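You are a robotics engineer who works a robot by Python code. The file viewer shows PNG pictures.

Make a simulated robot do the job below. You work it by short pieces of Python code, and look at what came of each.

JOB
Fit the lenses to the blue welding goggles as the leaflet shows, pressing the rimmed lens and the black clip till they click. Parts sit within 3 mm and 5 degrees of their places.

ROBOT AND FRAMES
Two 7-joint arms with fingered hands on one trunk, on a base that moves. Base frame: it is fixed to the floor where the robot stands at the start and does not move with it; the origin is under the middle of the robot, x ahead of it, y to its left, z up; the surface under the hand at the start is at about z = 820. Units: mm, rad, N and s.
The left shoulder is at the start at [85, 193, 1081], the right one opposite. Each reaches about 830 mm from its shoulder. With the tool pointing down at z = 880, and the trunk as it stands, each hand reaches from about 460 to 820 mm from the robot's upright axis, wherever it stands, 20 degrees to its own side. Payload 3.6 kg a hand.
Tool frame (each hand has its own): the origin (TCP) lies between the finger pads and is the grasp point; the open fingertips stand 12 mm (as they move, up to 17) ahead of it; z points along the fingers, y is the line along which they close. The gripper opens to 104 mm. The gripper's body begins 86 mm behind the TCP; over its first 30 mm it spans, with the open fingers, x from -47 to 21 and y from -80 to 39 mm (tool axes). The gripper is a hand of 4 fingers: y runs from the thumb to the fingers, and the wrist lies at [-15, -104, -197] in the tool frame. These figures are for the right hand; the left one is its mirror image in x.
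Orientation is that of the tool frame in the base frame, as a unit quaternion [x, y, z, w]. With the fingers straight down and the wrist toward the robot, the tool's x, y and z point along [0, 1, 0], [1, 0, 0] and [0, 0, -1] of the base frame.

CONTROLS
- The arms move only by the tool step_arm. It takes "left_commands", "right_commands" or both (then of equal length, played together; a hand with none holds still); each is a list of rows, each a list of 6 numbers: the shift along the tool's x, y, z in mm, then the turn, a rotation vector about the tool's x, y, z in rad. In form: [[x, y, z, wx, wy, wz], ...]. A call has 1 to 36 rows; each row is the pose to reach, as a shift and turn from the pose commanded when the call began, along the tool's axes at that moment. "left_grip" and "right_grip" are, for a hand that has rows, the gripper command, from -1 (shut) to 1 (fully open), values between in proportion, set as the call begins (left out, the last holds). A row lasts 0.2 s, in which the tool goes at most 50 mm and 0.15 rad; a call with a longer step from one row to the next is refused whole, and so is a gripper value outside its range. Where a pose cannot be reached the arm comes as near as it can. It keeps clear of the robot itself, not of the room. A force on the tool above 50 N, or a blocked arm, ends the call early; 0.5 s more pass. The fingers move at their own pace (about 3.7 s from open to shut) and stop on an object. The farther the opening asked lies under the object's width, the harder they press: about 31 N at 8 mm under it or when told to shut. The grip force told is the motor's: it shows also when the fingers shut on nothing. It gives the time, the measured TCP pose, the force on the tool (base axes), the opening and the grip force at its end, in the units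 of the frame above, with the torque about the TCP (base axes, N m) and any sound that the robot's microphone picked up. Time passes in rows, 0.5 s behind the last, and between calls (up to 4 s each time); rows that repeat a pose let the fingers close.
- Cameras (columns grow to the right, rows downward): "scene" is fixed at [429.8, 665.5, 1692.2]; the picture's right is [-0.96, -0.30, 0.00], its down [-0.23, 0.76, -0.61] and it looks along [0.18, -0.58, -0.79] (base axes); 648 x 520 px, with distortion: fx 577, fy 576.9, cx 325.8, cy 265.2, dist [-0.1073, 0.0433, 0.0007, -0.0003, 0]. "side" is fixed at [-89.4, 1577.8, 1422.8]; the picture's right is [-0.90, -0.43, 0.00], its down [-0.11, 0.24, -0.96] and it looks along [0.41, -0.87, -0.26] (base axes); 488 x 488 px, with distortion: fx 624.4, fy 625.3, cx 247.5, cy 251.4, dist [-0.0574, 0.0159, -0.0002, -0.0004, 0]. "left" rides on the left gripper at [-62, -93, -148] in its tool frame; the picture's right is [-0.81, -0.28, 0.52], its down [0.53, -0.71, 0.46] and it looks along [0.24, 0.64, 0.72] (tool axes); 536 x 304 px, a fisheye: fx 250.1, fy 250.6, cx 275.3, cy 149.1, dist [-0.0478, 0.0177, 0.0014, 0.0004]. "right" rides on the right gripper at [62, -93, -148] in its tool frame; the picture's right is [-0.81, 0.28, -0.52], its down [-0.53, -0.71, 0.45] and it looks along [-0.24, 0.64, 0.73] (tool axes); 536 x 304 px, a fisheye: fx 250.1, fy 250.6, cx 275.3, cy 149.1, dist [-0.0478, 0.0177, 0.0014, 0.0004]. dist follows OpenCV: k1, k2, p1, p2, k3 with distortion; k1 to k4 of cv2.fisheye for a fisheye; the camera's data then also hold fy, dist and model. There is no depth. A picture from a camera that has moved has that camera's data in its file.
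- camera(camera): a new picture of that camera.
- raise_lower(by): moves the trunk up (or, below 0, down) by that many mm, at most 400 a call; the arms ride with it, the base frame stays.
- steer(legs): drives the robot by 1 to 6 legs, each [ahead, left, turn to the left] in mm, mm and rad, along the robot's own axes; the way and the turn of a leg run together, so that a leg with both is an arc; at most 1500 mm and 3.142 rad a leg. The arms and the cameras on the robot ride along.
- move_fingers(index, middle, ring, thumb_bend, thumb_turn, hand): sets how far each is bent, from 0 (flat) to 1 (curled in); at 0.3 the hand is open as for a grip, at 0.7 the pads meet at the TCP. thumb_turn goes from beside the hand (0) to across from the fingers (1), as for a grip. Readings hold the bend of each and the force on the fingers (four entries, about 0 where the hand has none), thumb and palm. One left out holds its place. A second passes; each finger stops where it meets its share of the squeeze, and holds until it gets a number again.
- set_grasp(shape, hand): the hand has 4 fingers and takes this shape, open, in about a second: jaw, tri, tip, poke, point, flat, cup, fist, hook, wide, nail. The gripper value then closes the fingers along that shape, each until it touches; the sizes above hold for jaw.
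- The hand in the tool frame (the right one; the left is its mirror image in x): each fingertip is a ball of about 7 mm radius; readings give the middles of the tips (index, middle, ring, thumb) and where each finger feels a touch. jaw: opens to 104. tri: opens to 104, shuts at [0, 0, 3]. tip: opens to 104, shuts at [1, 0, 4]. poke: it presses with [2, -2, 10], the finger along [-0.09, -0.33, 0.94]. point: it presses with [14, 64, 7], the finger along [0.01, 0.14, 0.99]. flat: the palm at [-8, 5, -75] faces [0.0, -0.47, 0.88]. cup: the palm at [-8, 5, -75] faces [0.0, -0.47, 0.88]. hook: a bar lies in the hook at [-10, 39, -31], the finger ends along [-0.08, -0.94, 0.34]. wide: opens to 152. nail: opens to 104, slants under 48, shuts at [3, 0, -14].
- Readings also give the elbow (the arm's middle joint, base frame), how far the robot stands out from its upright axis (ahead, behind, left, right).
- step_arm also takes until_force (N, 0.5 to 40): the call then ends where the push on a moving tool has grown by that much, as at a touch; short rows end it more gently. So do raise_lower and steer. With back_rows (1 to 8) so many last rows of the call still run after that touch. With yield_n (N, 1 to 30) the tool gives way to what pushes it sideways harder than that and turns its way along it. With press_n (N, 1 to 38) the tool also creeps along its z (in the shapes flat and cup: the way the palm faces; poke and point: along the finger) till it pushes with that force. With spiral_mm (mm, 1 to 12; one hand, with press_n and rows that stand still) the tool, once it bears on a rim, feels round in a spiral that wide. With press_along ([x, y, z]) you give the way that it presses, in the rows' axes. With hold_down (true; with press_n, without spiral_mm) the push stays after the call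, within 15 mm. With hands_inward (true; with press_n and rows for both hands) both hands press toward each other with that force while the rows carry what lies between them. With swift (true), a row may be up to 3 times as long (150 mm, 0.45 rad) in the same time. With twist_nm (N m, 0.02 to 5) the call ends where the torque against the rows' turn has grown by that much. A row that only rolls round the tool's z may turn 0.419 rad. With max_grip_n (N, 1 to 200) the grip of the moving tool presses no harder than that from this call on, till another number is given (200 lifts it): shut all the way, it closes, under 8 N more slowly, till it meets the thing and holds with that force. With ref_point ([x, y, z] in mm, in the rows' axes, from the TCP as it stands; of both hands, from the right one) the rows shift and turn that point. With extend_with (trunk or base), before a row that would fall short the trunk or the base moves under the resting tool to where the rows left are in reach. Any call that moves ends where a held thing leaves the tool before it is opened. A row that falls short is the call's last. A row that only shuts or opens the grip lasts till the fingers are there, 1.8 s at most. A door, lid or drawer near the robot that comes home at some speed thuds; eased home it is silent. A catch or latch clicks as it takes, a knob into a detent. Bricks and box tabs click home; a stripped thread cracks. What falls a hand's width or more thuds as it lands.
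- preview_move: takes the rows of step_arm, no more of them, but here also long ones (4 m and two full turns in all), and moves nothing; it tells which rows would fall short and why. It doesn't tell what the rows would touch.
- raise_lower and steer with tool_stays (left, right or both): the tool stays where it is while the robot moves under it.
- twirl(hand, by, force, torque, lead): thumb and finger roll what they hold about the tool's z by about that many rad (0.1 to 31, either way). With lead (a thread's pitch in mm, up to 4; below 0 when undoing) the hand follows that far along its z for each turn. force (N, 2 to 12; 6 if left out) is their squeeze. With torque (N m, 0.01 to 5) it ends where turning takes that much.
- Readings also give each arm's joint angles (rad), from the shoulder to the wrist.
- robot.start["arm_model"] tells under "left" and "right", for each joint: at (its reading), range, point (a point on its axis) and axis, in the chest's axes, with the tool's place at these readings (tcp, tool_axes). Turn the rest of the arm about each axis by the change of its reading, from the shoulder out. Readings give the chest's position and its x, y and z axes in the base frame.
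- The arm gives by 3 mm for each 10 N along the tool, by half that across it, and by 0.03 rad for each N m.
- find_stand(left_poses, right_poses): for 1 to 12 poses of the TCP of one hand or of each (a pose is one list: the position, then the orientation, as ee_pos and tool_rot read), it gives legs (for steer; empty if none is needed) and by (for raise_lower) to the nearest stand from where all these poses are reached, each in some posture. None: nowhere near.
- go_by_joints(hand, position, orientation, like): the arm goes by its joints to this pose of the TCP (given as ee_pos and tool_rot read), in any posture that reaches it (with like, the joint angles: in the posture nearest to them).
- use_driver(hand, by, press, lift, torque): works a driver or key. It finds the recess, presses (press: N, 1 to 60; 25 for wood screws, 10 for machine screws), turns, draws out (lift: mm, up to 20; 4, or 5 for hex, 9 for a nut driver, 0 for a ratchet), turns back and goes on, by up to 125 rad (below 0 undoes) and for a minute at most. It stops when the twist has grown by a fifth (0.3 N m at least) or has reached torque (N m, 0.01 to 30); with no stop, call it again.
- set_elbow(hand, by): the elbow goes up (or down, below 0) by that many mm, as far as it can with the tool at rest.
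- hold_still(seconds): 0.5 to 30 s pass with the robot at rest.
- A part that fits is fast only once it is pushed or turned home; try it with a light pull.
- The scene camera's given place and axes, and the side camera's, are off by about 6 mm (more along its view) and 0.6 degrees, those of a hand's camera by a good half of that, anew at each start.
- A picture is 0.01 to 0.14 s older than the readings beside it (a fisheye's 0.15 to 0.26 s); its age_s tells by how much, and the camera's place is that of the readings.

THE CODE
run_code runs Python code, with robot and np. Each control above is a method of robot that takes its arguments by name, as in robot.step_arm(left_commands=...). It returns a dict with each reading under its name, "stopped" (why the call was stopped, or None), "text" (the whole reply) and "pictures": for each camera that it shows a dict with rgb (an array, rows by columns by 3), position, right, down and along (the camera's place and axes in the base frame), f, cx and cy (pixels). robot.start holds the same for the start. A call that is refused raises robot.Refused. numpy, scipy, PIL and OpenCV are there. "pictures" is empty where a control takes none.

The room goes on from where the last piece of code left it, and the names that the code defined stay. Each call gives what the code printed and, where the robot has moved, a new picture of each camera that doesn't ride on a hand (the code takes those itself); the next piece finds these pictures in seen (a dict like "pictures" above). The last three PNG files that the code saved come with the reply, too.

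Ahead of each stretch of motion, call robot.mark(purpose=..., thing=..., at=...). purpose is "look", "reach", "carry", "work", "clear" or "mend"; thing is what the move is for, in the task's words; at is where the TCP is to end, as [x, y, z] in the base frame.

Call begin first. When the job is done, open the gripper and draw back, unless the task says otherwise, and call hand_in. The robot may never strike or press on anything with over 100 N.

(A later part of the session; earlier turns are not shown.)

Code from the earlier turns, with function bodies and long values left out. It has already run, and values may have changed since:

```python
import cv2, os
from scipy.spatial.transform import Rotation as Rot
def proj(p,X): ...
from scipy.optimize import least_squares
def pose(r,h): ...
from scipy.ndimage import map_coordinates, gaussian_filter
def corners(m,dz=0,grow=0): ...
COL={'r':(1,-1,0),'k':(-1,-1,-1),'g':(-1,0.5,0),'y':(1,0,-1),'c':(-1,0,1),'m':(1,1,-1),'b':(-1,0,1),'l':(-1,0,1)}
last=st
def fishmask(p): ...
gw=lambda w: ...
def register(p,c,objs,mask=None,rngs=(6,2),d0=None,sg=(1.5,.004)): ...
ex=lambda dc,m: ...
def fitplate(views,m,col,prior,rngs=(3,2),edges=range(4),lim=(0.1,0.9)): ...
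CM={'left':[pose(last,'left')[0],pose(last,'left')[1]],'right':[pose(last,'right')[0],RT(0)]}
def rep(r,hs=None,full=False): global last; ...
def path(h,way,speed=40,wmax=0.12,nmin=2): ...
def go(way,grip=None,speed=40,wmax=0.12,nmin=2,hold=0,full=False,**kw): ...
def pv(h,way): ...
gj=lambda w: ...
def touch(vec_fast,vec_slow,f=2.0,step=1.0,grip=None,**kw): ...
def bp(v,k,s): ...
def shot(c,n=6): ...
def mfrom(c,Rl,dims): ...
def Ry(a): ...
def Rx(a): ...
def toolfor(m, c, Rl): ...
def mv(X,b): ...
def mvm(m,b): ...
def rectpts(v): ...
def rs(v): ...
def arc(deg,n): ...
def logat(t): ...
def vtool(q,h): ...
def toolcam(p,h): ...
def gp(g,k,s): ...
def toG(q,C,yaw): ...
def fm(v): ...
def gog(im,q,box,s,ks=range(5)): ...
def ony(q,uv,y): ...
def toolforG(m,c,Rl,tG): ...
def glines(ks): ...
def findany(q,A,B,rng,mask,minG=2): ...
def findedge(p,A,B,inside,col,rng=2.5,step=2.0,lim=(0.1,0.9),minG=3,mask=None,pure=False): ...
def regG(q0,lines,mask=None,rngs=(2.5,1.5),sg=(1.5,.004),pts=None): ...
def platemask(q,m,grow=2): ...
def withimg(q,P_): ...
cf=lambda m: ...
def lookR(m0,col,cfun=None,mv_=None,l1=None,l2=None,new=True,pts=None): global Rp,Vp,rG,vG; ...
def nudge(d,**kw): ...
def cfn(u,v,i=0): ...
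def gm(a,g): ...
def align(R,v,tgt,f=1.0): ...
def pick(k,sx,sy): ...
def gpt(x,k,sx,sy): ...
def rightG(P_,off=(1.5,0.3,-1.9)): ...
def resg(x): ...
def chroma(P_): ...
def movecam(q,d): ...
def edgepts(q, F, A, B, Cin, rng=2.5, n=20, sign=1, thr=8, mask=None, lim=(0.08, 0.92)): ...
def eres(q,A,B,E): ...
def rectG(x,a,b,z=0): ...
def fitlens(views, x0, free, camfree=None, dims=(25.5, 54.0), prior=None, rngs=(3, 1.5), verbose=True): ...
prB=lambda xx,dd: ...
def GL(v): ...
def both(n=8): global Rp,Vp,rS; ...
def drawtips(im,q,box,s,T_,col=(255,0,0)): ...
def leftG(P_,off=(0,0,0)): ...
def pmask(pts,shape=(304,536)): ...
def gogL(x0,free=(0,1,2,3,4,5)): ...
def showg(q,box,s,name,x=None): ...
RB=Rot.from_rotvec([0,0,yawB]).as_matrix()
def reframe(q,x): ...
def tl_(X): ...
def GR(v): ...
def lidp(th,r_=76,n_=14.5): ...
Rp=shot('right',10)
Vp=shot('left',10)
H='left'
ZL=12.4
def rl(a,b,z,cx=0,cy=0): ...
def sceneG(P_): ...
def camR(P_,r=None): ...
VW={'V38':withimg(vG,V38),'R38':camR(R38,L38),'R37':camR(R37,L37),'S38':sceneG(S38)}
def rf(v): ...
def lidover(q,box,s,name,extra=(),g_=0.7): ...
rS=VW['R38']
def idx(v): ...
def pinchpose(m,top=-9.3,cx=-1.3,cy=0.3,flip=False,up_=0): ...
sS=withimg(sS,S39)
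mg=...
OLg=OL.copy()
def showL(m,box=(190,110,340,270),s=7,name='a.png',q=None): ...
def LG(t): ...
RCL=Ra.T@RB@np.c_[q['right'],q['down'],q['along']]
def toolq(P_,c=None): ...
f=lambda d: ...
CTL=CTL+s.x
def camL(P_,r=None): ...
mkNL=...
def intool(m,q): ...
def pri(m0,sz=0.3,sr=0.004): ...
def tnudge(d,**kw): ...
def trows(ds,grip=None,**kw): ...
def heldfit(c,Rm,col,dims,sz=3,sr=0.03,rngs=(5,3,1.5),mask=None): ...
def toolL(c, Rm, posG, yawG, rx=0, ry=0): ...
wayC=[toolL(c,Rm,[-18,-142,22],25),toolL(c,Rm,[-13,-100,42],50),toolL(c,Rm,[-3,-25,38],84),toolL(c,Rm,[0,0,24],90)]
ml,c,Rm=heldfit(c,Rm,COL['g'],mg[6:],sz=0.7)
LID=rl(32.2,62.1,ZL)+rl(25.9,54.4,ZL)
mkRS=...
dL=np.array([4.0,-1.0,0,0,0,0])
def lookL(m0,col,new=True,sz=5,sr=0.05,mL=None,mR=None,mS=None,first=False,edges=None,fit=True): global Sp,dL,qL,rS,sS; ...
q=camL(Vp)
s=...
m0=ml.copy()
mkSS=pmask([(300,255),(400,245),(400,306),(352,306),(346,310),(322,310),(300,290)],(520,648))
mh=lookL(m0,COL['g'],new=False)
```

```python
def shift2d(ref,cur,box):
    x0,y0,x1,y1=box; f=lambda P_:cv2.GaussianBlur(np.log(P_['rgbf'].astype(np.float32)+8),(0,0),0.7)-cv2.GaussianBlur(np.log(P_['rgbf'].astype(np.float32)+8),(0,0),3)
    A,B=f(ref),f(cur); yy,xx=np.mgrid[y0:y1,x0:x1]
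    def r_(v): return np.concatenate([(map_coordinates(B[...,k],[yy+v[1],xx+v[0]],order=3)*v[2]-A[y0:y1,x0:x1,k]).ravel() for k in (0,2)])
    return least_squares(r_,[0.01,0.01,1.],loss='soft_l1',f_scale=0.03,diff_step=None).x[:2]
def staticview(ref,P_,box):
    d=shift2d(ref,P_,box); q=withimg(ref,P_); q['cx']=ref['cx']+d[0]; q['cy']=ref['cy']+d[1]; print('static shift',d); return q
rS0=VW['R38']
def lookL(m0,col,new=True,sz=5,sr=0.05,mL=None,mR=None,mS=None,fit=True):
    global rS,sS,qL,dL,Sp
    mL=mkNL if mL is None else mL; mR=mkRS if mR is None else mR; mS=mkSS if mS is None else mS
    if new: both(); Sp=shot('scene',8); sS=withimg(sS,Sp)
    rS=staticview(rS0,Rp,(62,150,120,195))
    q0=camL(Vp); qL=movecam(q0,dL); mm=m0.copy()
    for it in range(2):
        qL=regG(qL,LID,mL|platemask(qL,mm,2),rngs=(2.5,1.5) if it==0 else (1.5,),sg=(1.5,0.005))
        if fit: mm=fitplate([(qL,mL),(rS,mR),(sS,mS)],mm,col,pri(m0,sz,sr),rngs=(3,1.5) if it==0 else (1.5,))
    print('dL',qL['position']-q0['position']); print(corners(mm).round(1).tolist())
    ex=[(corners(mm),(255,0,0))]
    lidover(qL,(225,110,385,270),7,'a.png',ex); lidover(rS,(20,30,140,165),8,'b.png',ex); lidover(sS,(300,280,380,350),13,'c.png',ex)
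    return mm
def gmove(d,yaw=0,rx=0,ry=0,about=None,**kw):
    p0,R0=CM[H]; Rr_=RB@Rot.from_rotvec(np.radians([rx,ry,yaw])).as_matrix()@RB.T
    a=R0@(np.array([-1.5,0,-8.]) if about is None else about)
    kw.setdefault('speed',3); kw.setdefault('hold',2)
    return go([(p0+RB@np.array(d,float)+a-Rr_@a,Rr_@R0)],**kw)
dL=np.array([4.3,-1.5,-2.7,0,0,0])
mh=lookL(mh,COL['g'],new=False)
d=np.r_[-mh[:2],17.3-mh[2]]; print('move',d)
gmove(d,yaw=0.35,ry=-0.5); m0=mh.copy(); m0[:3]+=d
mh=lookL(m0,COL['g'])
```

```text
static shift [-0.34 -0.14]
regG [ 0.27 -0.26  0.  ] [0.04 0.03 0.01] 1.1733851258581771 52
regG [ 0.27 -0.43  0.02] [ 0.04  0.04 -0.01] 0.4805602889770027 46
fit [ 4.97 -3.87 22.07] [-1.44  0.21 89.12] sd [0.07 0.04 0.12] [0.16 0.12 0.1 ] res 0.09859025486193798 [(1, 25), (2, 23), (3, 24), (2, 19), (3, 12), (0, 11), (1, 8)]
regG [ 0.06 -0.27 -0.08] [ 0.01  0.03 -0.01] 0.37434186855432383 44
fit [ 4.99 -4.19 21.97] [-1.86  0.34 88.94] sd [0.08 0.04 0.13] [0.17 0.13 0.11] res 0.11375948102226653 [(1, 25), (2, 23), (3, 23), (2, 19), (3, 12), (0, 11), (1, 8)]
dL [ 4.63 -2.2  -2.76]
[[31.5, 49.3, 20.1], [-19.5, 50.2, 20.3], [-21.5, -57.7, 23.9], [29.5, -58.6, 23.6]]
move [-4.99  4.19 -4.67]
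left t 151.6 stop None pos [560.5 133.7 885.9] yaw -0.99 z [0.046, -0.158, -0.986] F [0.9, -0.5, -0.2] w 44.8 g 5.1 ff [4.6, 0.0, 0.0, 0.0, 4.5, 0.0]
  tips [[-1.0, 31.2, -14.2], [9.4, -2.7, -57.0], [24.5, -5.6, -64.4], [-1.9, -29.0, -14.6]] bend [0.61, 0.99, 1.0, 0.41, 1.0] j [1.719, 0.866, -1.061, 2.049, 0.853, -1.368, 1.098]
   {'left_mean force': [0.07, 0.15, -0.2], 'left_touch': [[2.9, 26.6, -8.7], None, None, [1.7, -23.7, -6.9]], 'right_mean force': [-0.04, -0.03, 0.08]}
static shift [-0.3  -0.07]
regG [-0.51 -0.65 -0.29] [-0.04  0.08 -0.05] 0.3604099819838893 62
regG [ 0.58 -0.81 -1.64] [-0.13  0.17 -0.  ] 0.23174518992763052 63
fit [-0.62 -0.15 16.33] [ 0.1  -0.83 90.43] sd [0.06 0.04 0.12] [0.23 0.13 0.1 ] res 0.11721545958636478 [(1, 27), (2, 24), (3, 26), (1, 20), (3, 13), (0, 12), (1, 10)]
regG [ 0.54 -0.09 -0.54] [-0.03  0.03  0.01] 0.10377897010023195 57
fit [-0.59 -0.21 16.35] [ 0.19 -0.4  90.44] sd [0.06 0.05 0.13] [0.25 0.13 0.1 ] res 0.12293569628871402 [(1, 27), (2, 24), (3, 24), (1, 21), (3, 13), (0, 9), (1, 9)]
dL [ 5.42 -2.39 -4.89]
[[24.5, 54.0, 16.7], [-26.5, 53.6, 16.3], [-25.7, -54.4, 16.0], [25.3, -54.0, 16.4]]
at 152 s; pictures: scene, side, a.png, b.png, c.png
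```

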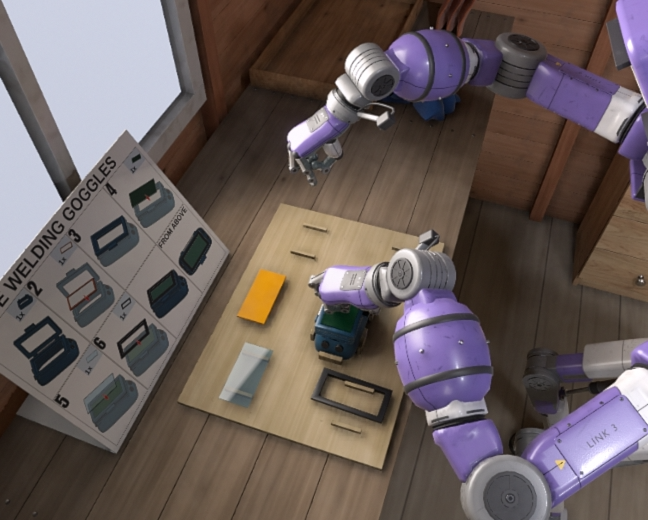

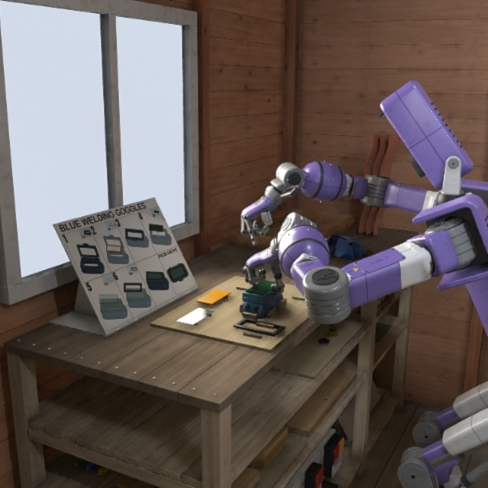

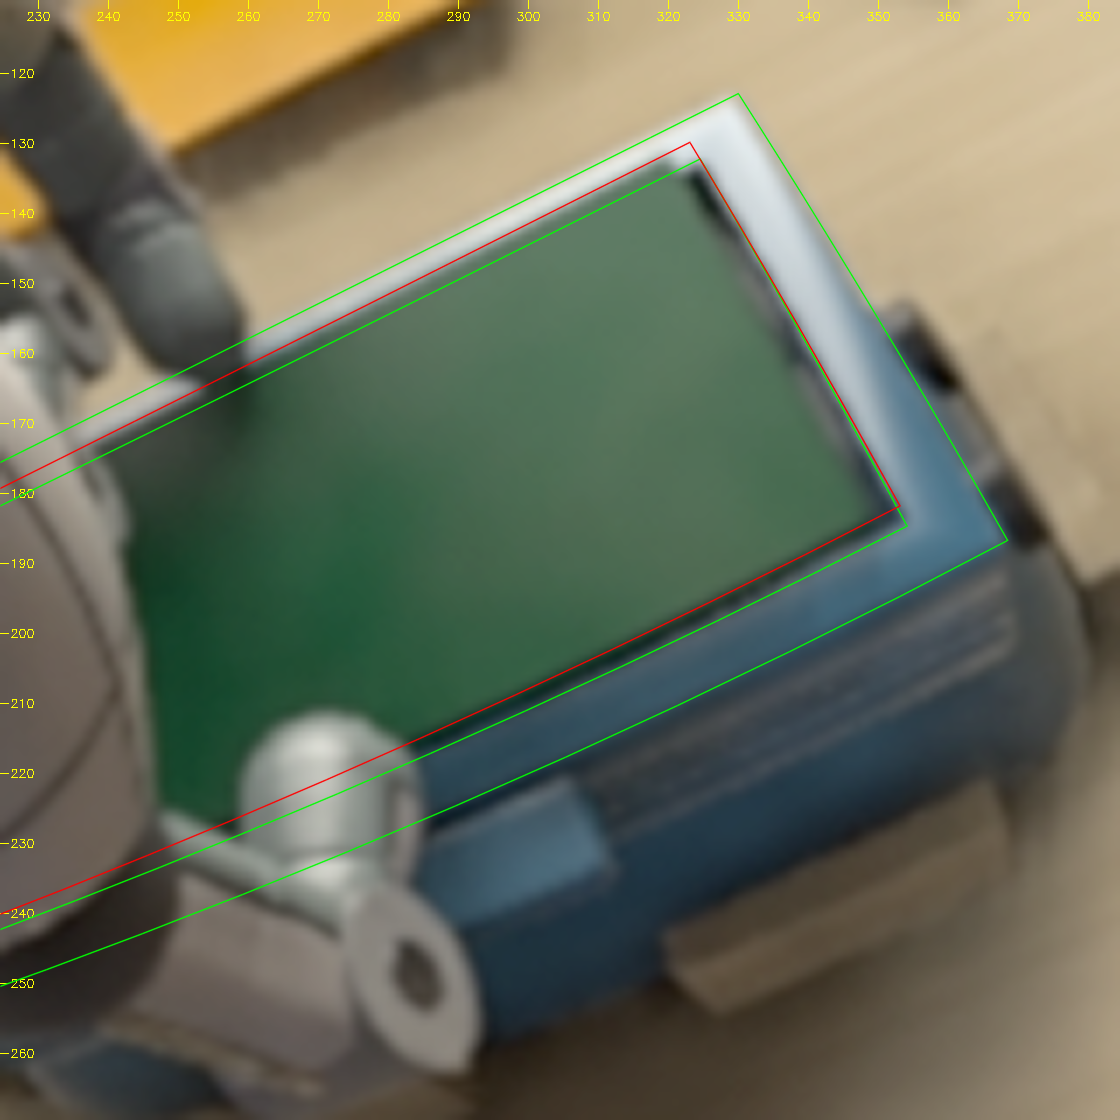

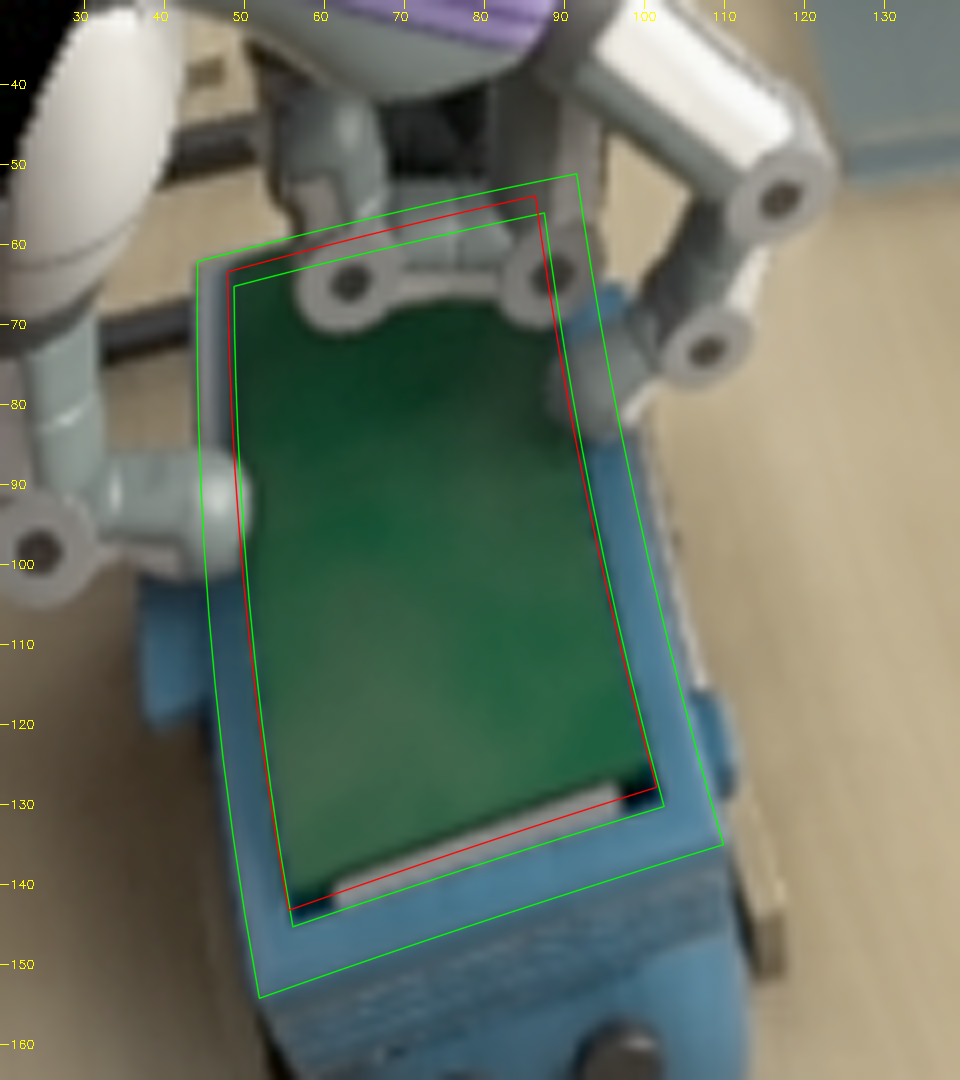

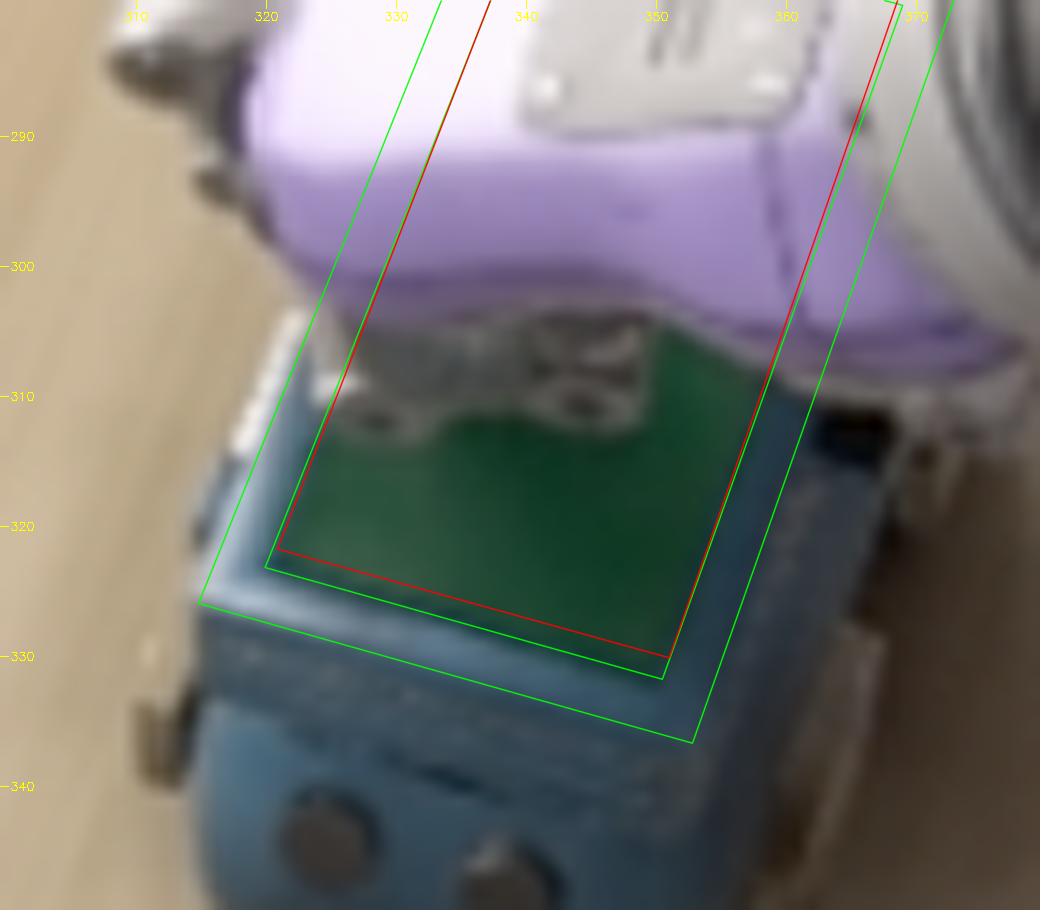

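```python
def mfromtool(q,c,Rm,dims):
    Rt=np.c_[q['right'],q['down'],q['along']]@RCL.T; t=q['position']-Rt@CTL; RG=Rt@Rm
    yaw=np.arctan2(RG[1,0],RG[0,0]); rv=Rot.from_matrix(RG@Rot.from_rotvec([0,0,-yaw]).as_matrix()).as_rotvec()
    return np.r_[t+Rt@c,rv[0],rv[1],yaw,dims]
dL=np.array([5.0,-2.0,-4.0,0,0,0])
m0=mfromtool(qL,c,Rm,mg[6:]); print(m0, CM['left'][0])
mh=lookL(m0,COL['g'],new=False)
```

```text
[  0.74   2.66  14.86  -0.01  -0.01   1.57 108.    51.     3.  ] [559.7  132.6  885.04]
static shift [-0.3  -0.07]
regG [-1.   -0.25  0.61] [0.04 0.02 0.02] 0.390984494239165 84
regG [ 0.16 -0.42 -1.03] [-0.1   0.11  0.01] 0.15884472850177717 66
fit [-0.73  2.83 16.54] [ 0.08 -0.41 90.38] sd [0.06 0.05 0.08] [0.13 0.12 0.1 ] res 0.11902564884165996 [(1, 26), (2, 17), (3, 23), (0, 4), (1, 19), (2, 19), (3, 12), (0, 12), (1, 10)]
regG [ 0.22 -0.02 -0.2 ] [-0.02  0.02  0.01] 0.11070485715356893 69
fit [-0.72  2.81 16.49] [ 0.05 -0.25 90.4 ] sd [0.06 0.05 0.08] [0.13 0.12 0.1 ] res 0.13048509006579018 [(1, 25), (2, 17), (3, 23), (0, 4), (1, 19), (2, 19), (3, 12), (0, 12), (1, 10)]
dL [ 5.38 -2.43 -5.23]
[[24.4, 57.0, 16.6], [-26.6, 56.6, 16.4], [-25.8, -51.4, 16.3], [25.2, -51.0, 16.6]]
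at 152 s; pictures: a.png, b.png, c.png
```

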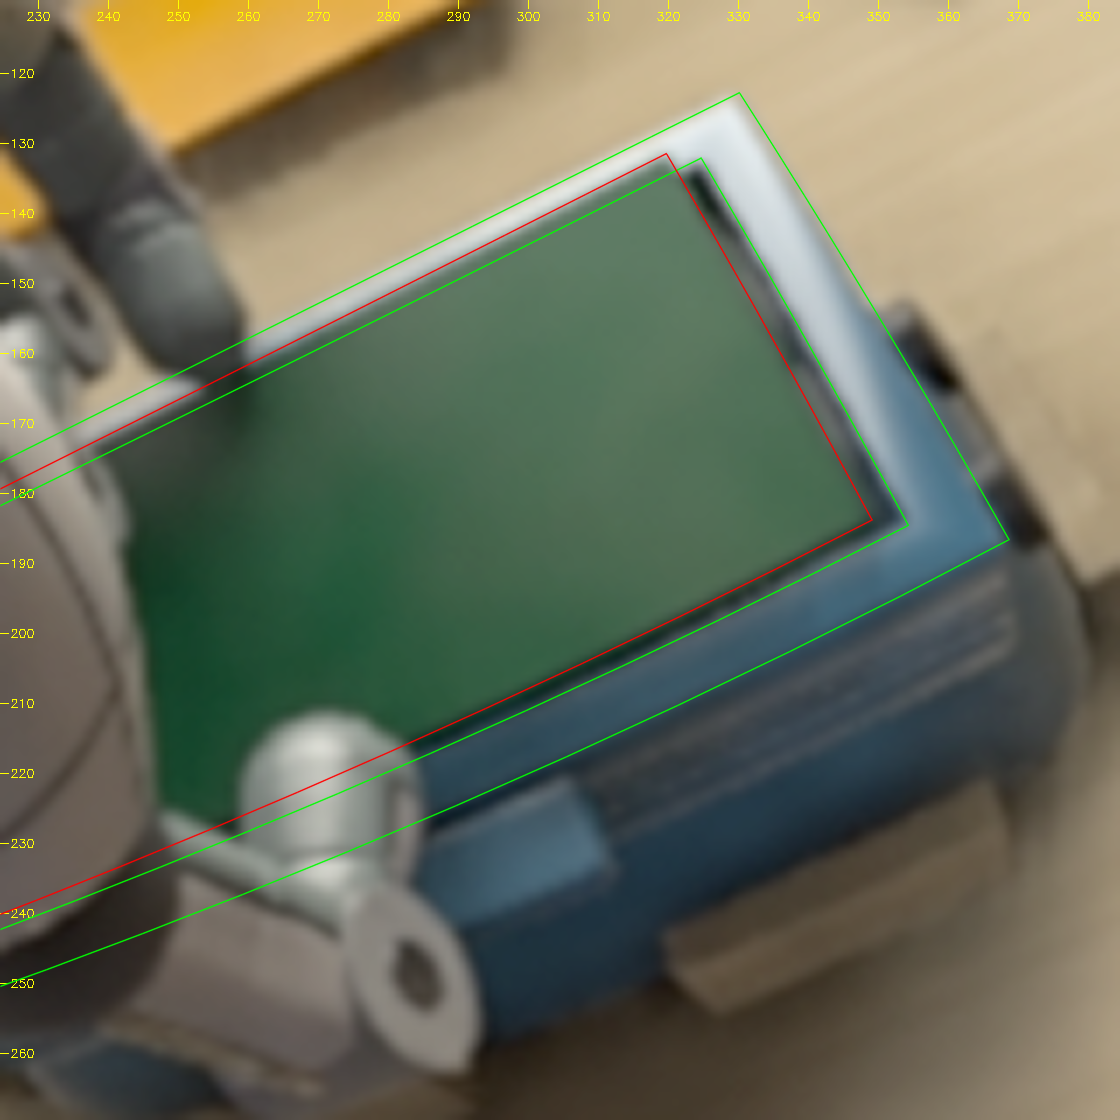

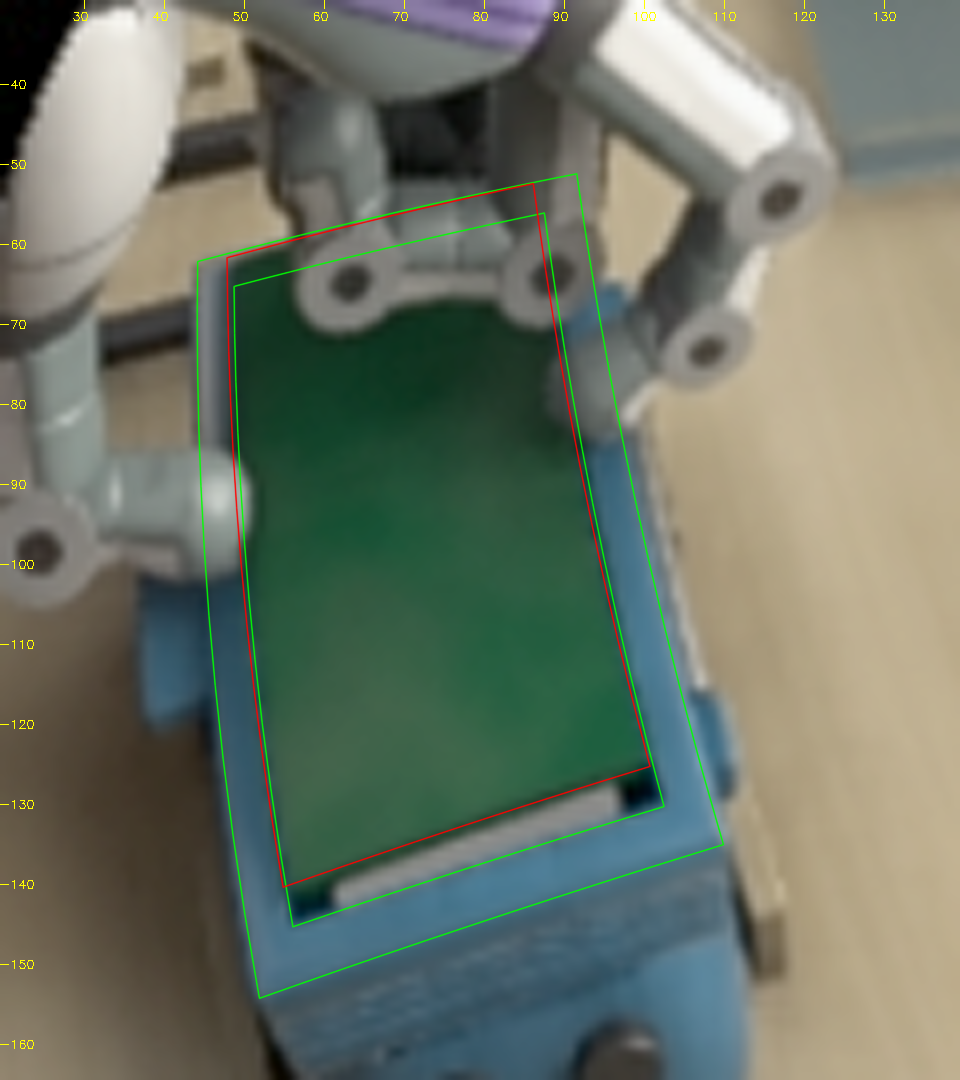

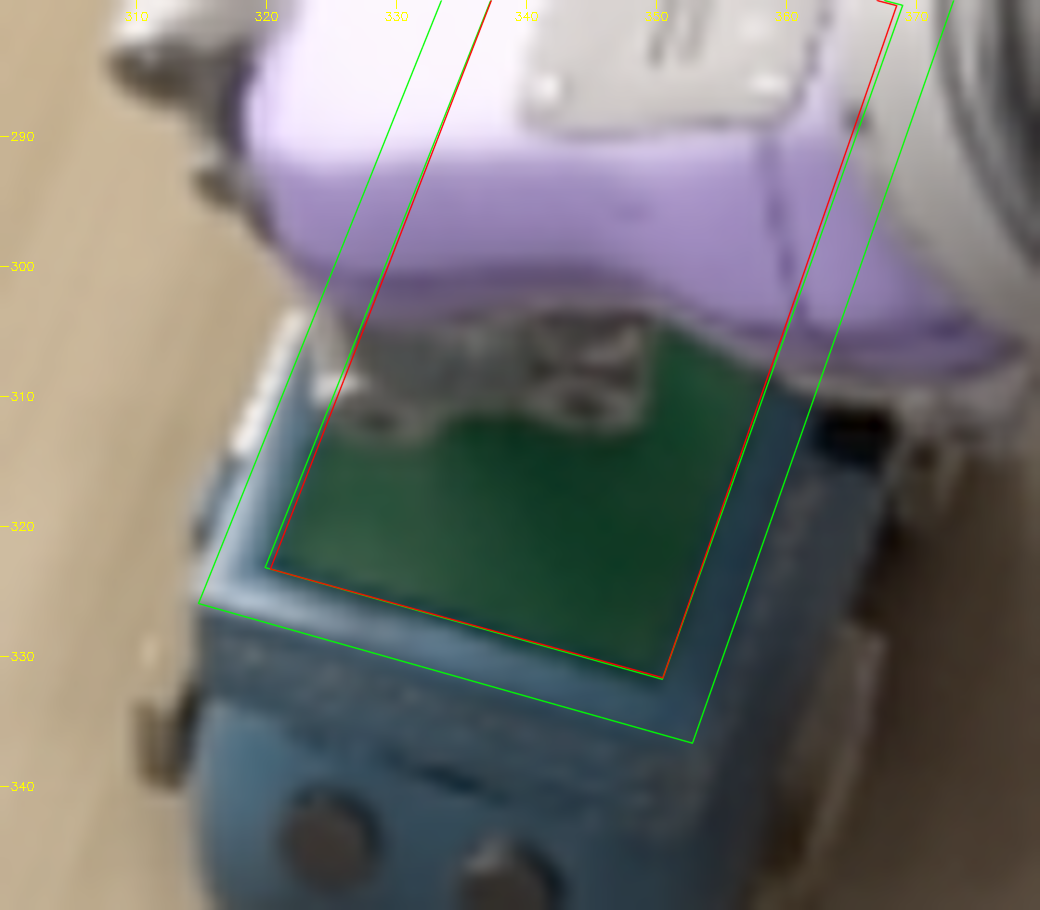

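```python
pb=pose(last,'left')[0]
gmove([0.7,-2.5,-0.2],yaw=-0.3); m0=mh.copy(); m0[:3]+=(pose(last,'left')[0]-pb)@RB
mh=lookL(m0,COL['g'])
```

```text
left t 152.5 stop None pos [560.4 129.9 884.8] yaw -1.48 z [0.047, -0.157, -0.986] F [0.0, -1.0, 0.1] w 44.8 g 5.3 ff [4.6, 0.0, 0.0, 0.0, 4.5, 0.0]
  tips [[-1.0, 31.2, -14.2], [9.4, -2.7, -57.0], [24.5, -5.6, -64.4], [-1.9, -29.0, -14.6]] bend [0.61, 0.99, 1.0, 0.41, 1.0] j [1.721, 0.86, -1.061, 2.044, 0.855, -1.365, 1.089]
   {'left_mean force': [-0.26, -0.13, 0.22], 'left_touch': [[2.6, 26.8, -7.5], None, None, [2.1, -24.3, -7.5]], 'right_mean force': [0.05, -0.19, 0.35]}
static shift [-0.31 -0.1 ]
regG [ 0.92  0.35 -0.64] [-0.02  0.01  0.04] 0.1679000928030965 54
regG [ 0.91  0.47 -0.62] [-0.03 -0.01  0.03] 0.11947124872517684 55
fit [-0.36 -0.33 17.4 ] [-0.25  1.44 90.01] sd [0.06 0.04 0.1 ] [0.16 0.13 0.09] res 0.16998196472696966 [(1, 25), (2, 23), (3, 24), (0, 4), (1, 21), (2, 19), (3, 13), (0, 12), (1, 9)]
regG [ 0.24  0.03 -0.24] [-0.02  0.01  0.  ] 0.11396587553587456 61
fit [-0.36 -0.28 17.44] [-0.12  1.62 90.01] sd [0.06 0.04 0.1 ] [0.16 0.12 0.09] res 0.15564942886110822 [(1, 25), (2, 23), (3, 23), (0, 4), (1, 20), (2, 19), (3, 13), (0, 12), (1, 9)]
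dL [ 6.15 -1.5  -4.86]
[[25.1, 53.7, 16.6], [-25.9, 53.7, 18.1], [-25.8, -54.3, 18.3], [25.1, -54.3, 16.8]]
at 153 s; pictures: scene, side, a.png, b.png, c.png
```

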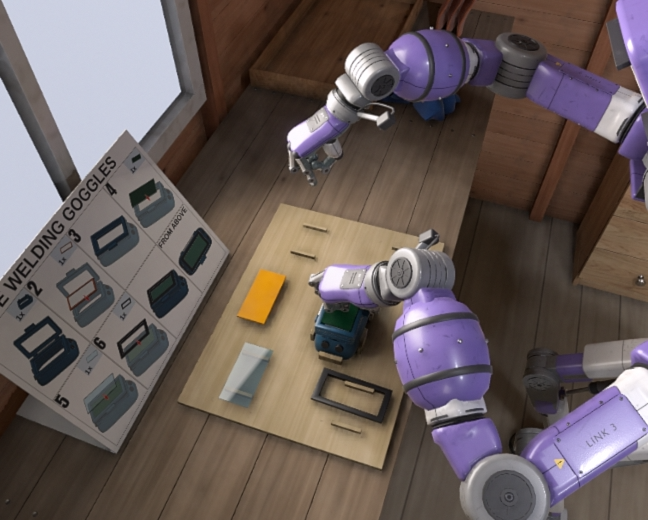

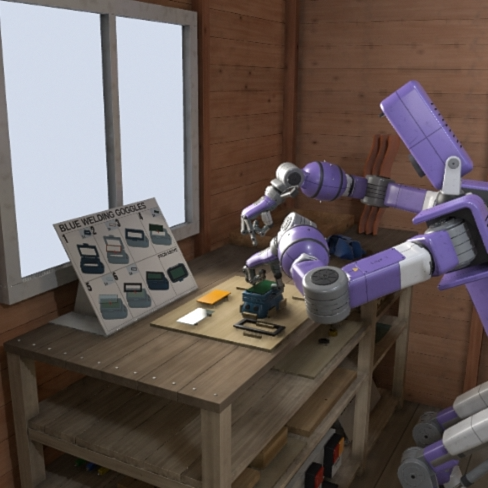

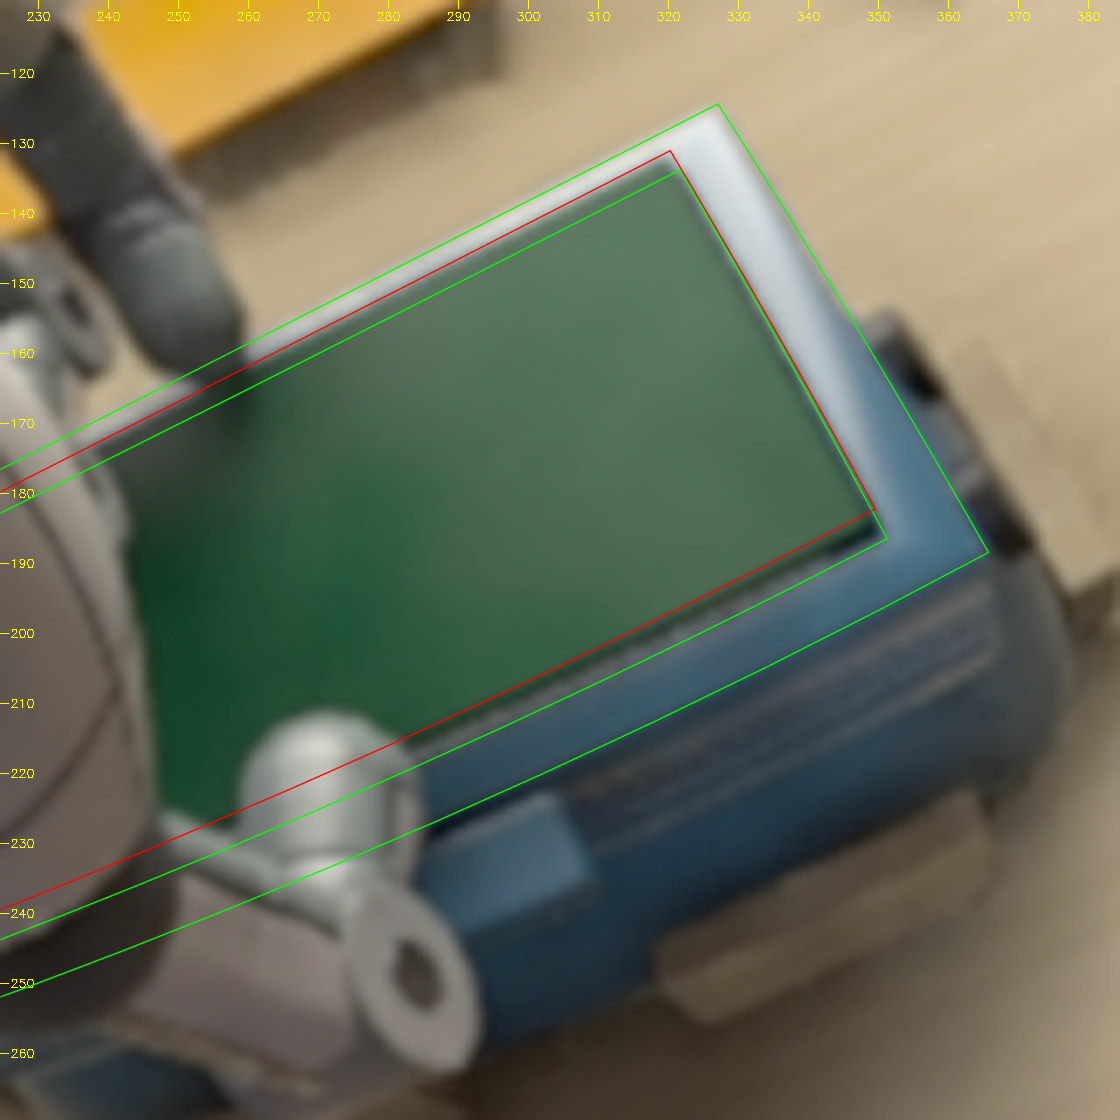

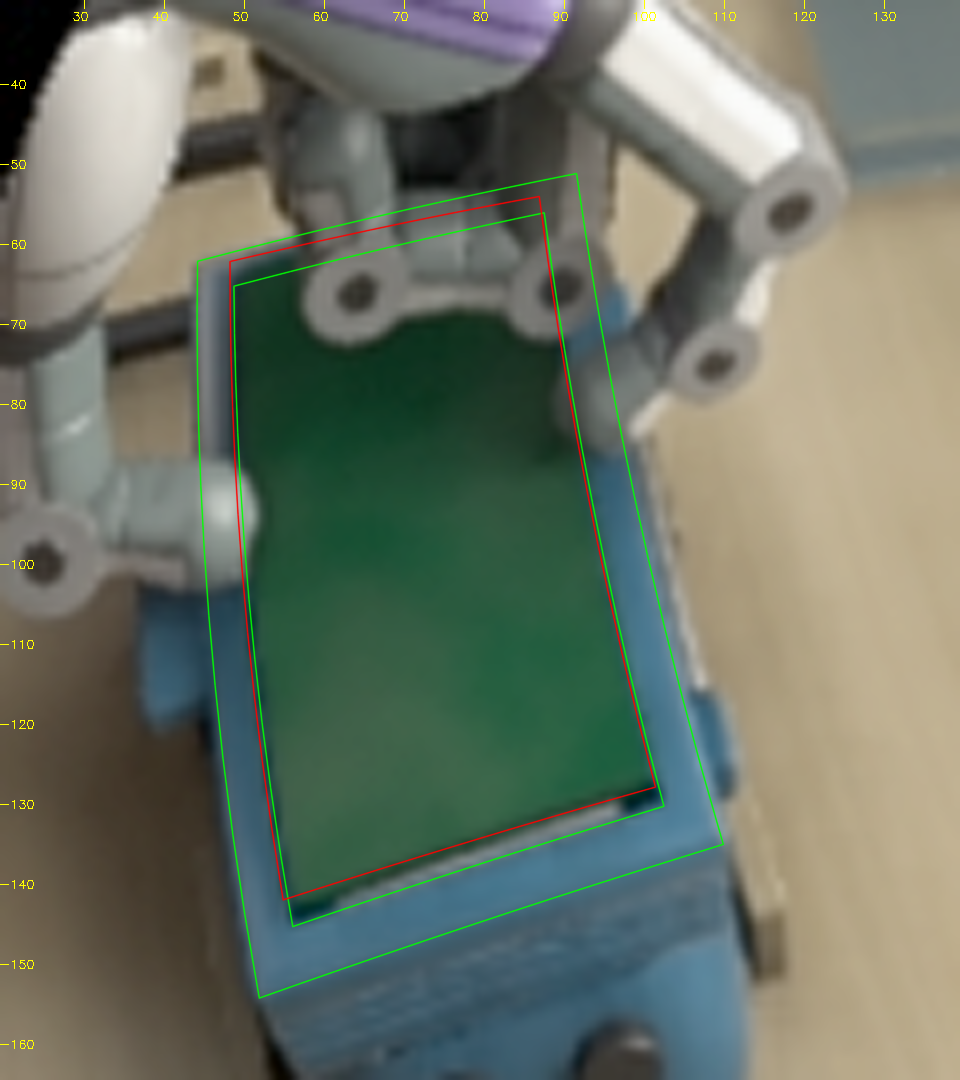

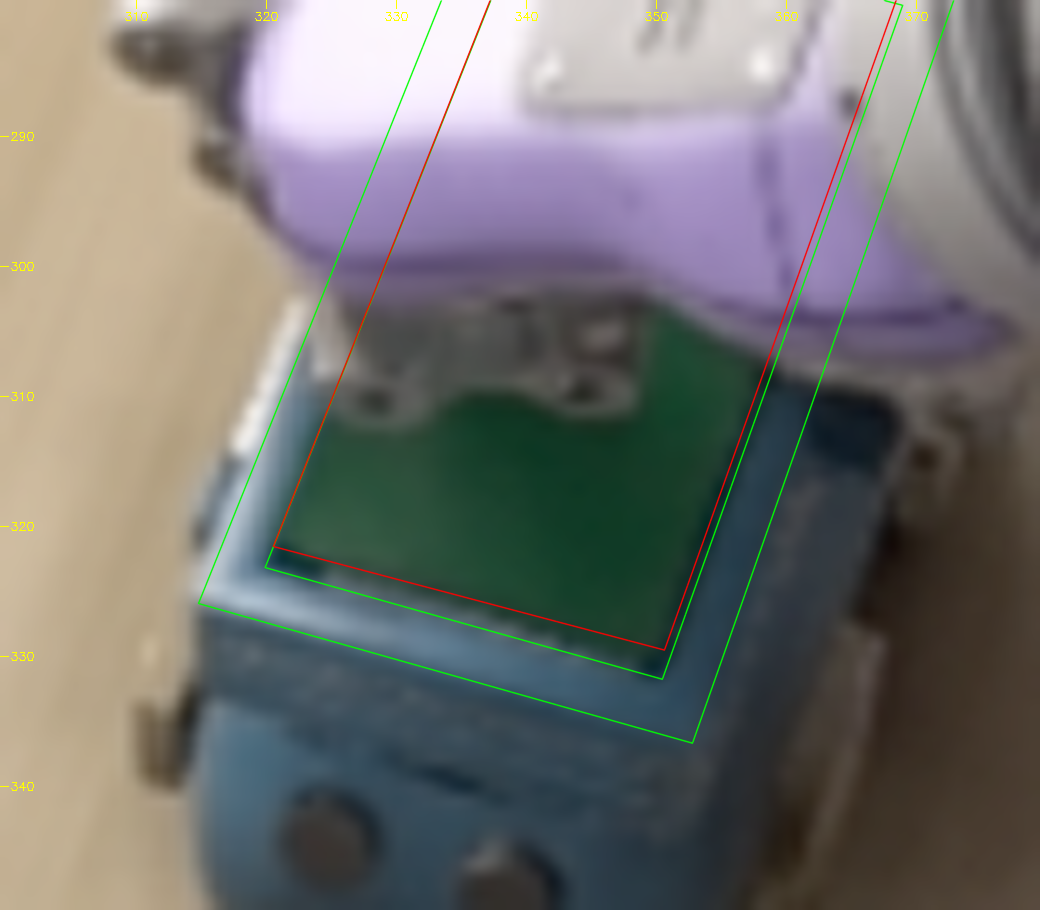

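```python
pb=pose(last,'left')[0]
gmove([0.25,0.1,-1.9],speed=1); m0=mh.copy(); m0[:3]+=(pose(last,'left')[0]-pb)@RB; m0[2]=14.8; m0[3:5]=0
dL=np.array([5.8,-1.9,-5.0,0,0,0])
mh=lookL(m0,COL['g'],sz=0.3,sr=0.004)
```

```text
left t 153.6 stop None pos [560.2 130.6 884.2] yaw -1.48 z [0.047, -0.157, -0.986] F [0.2, 0.5, 1.2] w 44.8 g 5.2 ff [4.8, 0.0, 0.0, 0.1, 6.0, 0.0]
  tips [[-1.0, 31.2, -14.2], [9.4, -2.7, -57.0], [24.5, -5.6, -64.4], [-1.9, -29.0, -14.6]] bend [0.6, 0.99, 1.0, 0.41, 1.0] j [1.719, 0.86, -1.063, 2.042, 0.855, -1.363, 1.089]
   {'left_mean force': [-0.21, 0.14, 0.78], 'left_touch': [[2.5, 26.8, -8.4], None, None, [2.0, -26.0, -7.2]], 'right_mean force': [-0.11, -0.16, -0.39]}
static shift [-0.3  -0.13]
regG [ 0.41 -0.07  0.02] [0.04 0.02 0.02] 0.08651281482172749 56
regG [ 0.42 -0.06  0.03] [0.03 0.01 0.01] 0.08739176599939365 55
fit [-0.39 -0.31 16.24] [-0.67  0.37 90.22] sd [0.06 0.04 0.1 ] [0.15 0.13 0.09] res 0.27333052625137416 [(1, 26), (2, 23), (3, 24), (1, 20), (2, 19), (3, 13), (0, 12), (1, 9)]
regG [ 0.    0.04 -0.03] [0.   0.   0.01] 0.09878171793373625 60
fit [-0.39 -0.28 16.21] [-0.64  0.38 90.24] sd [0.06 0.04 0.1 ] [0.15 0.13 0.09] res 0.27846283710266595 [(1, 26), (2, 23), (3, 24), (1, 20), (2, 19), (3, 13), (0, 12), (1, 9)]
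dL [ 6.22 -1.92 -5.  ]
[[24.9, 53.8, 15.4], [-26.1, 53.6, 15.8], [-25.7, -54.4, 17.0], [25.3, -54.2, 16.6]]
at 154 s; pictures: scene, side, a.png, b.png, c.png
```

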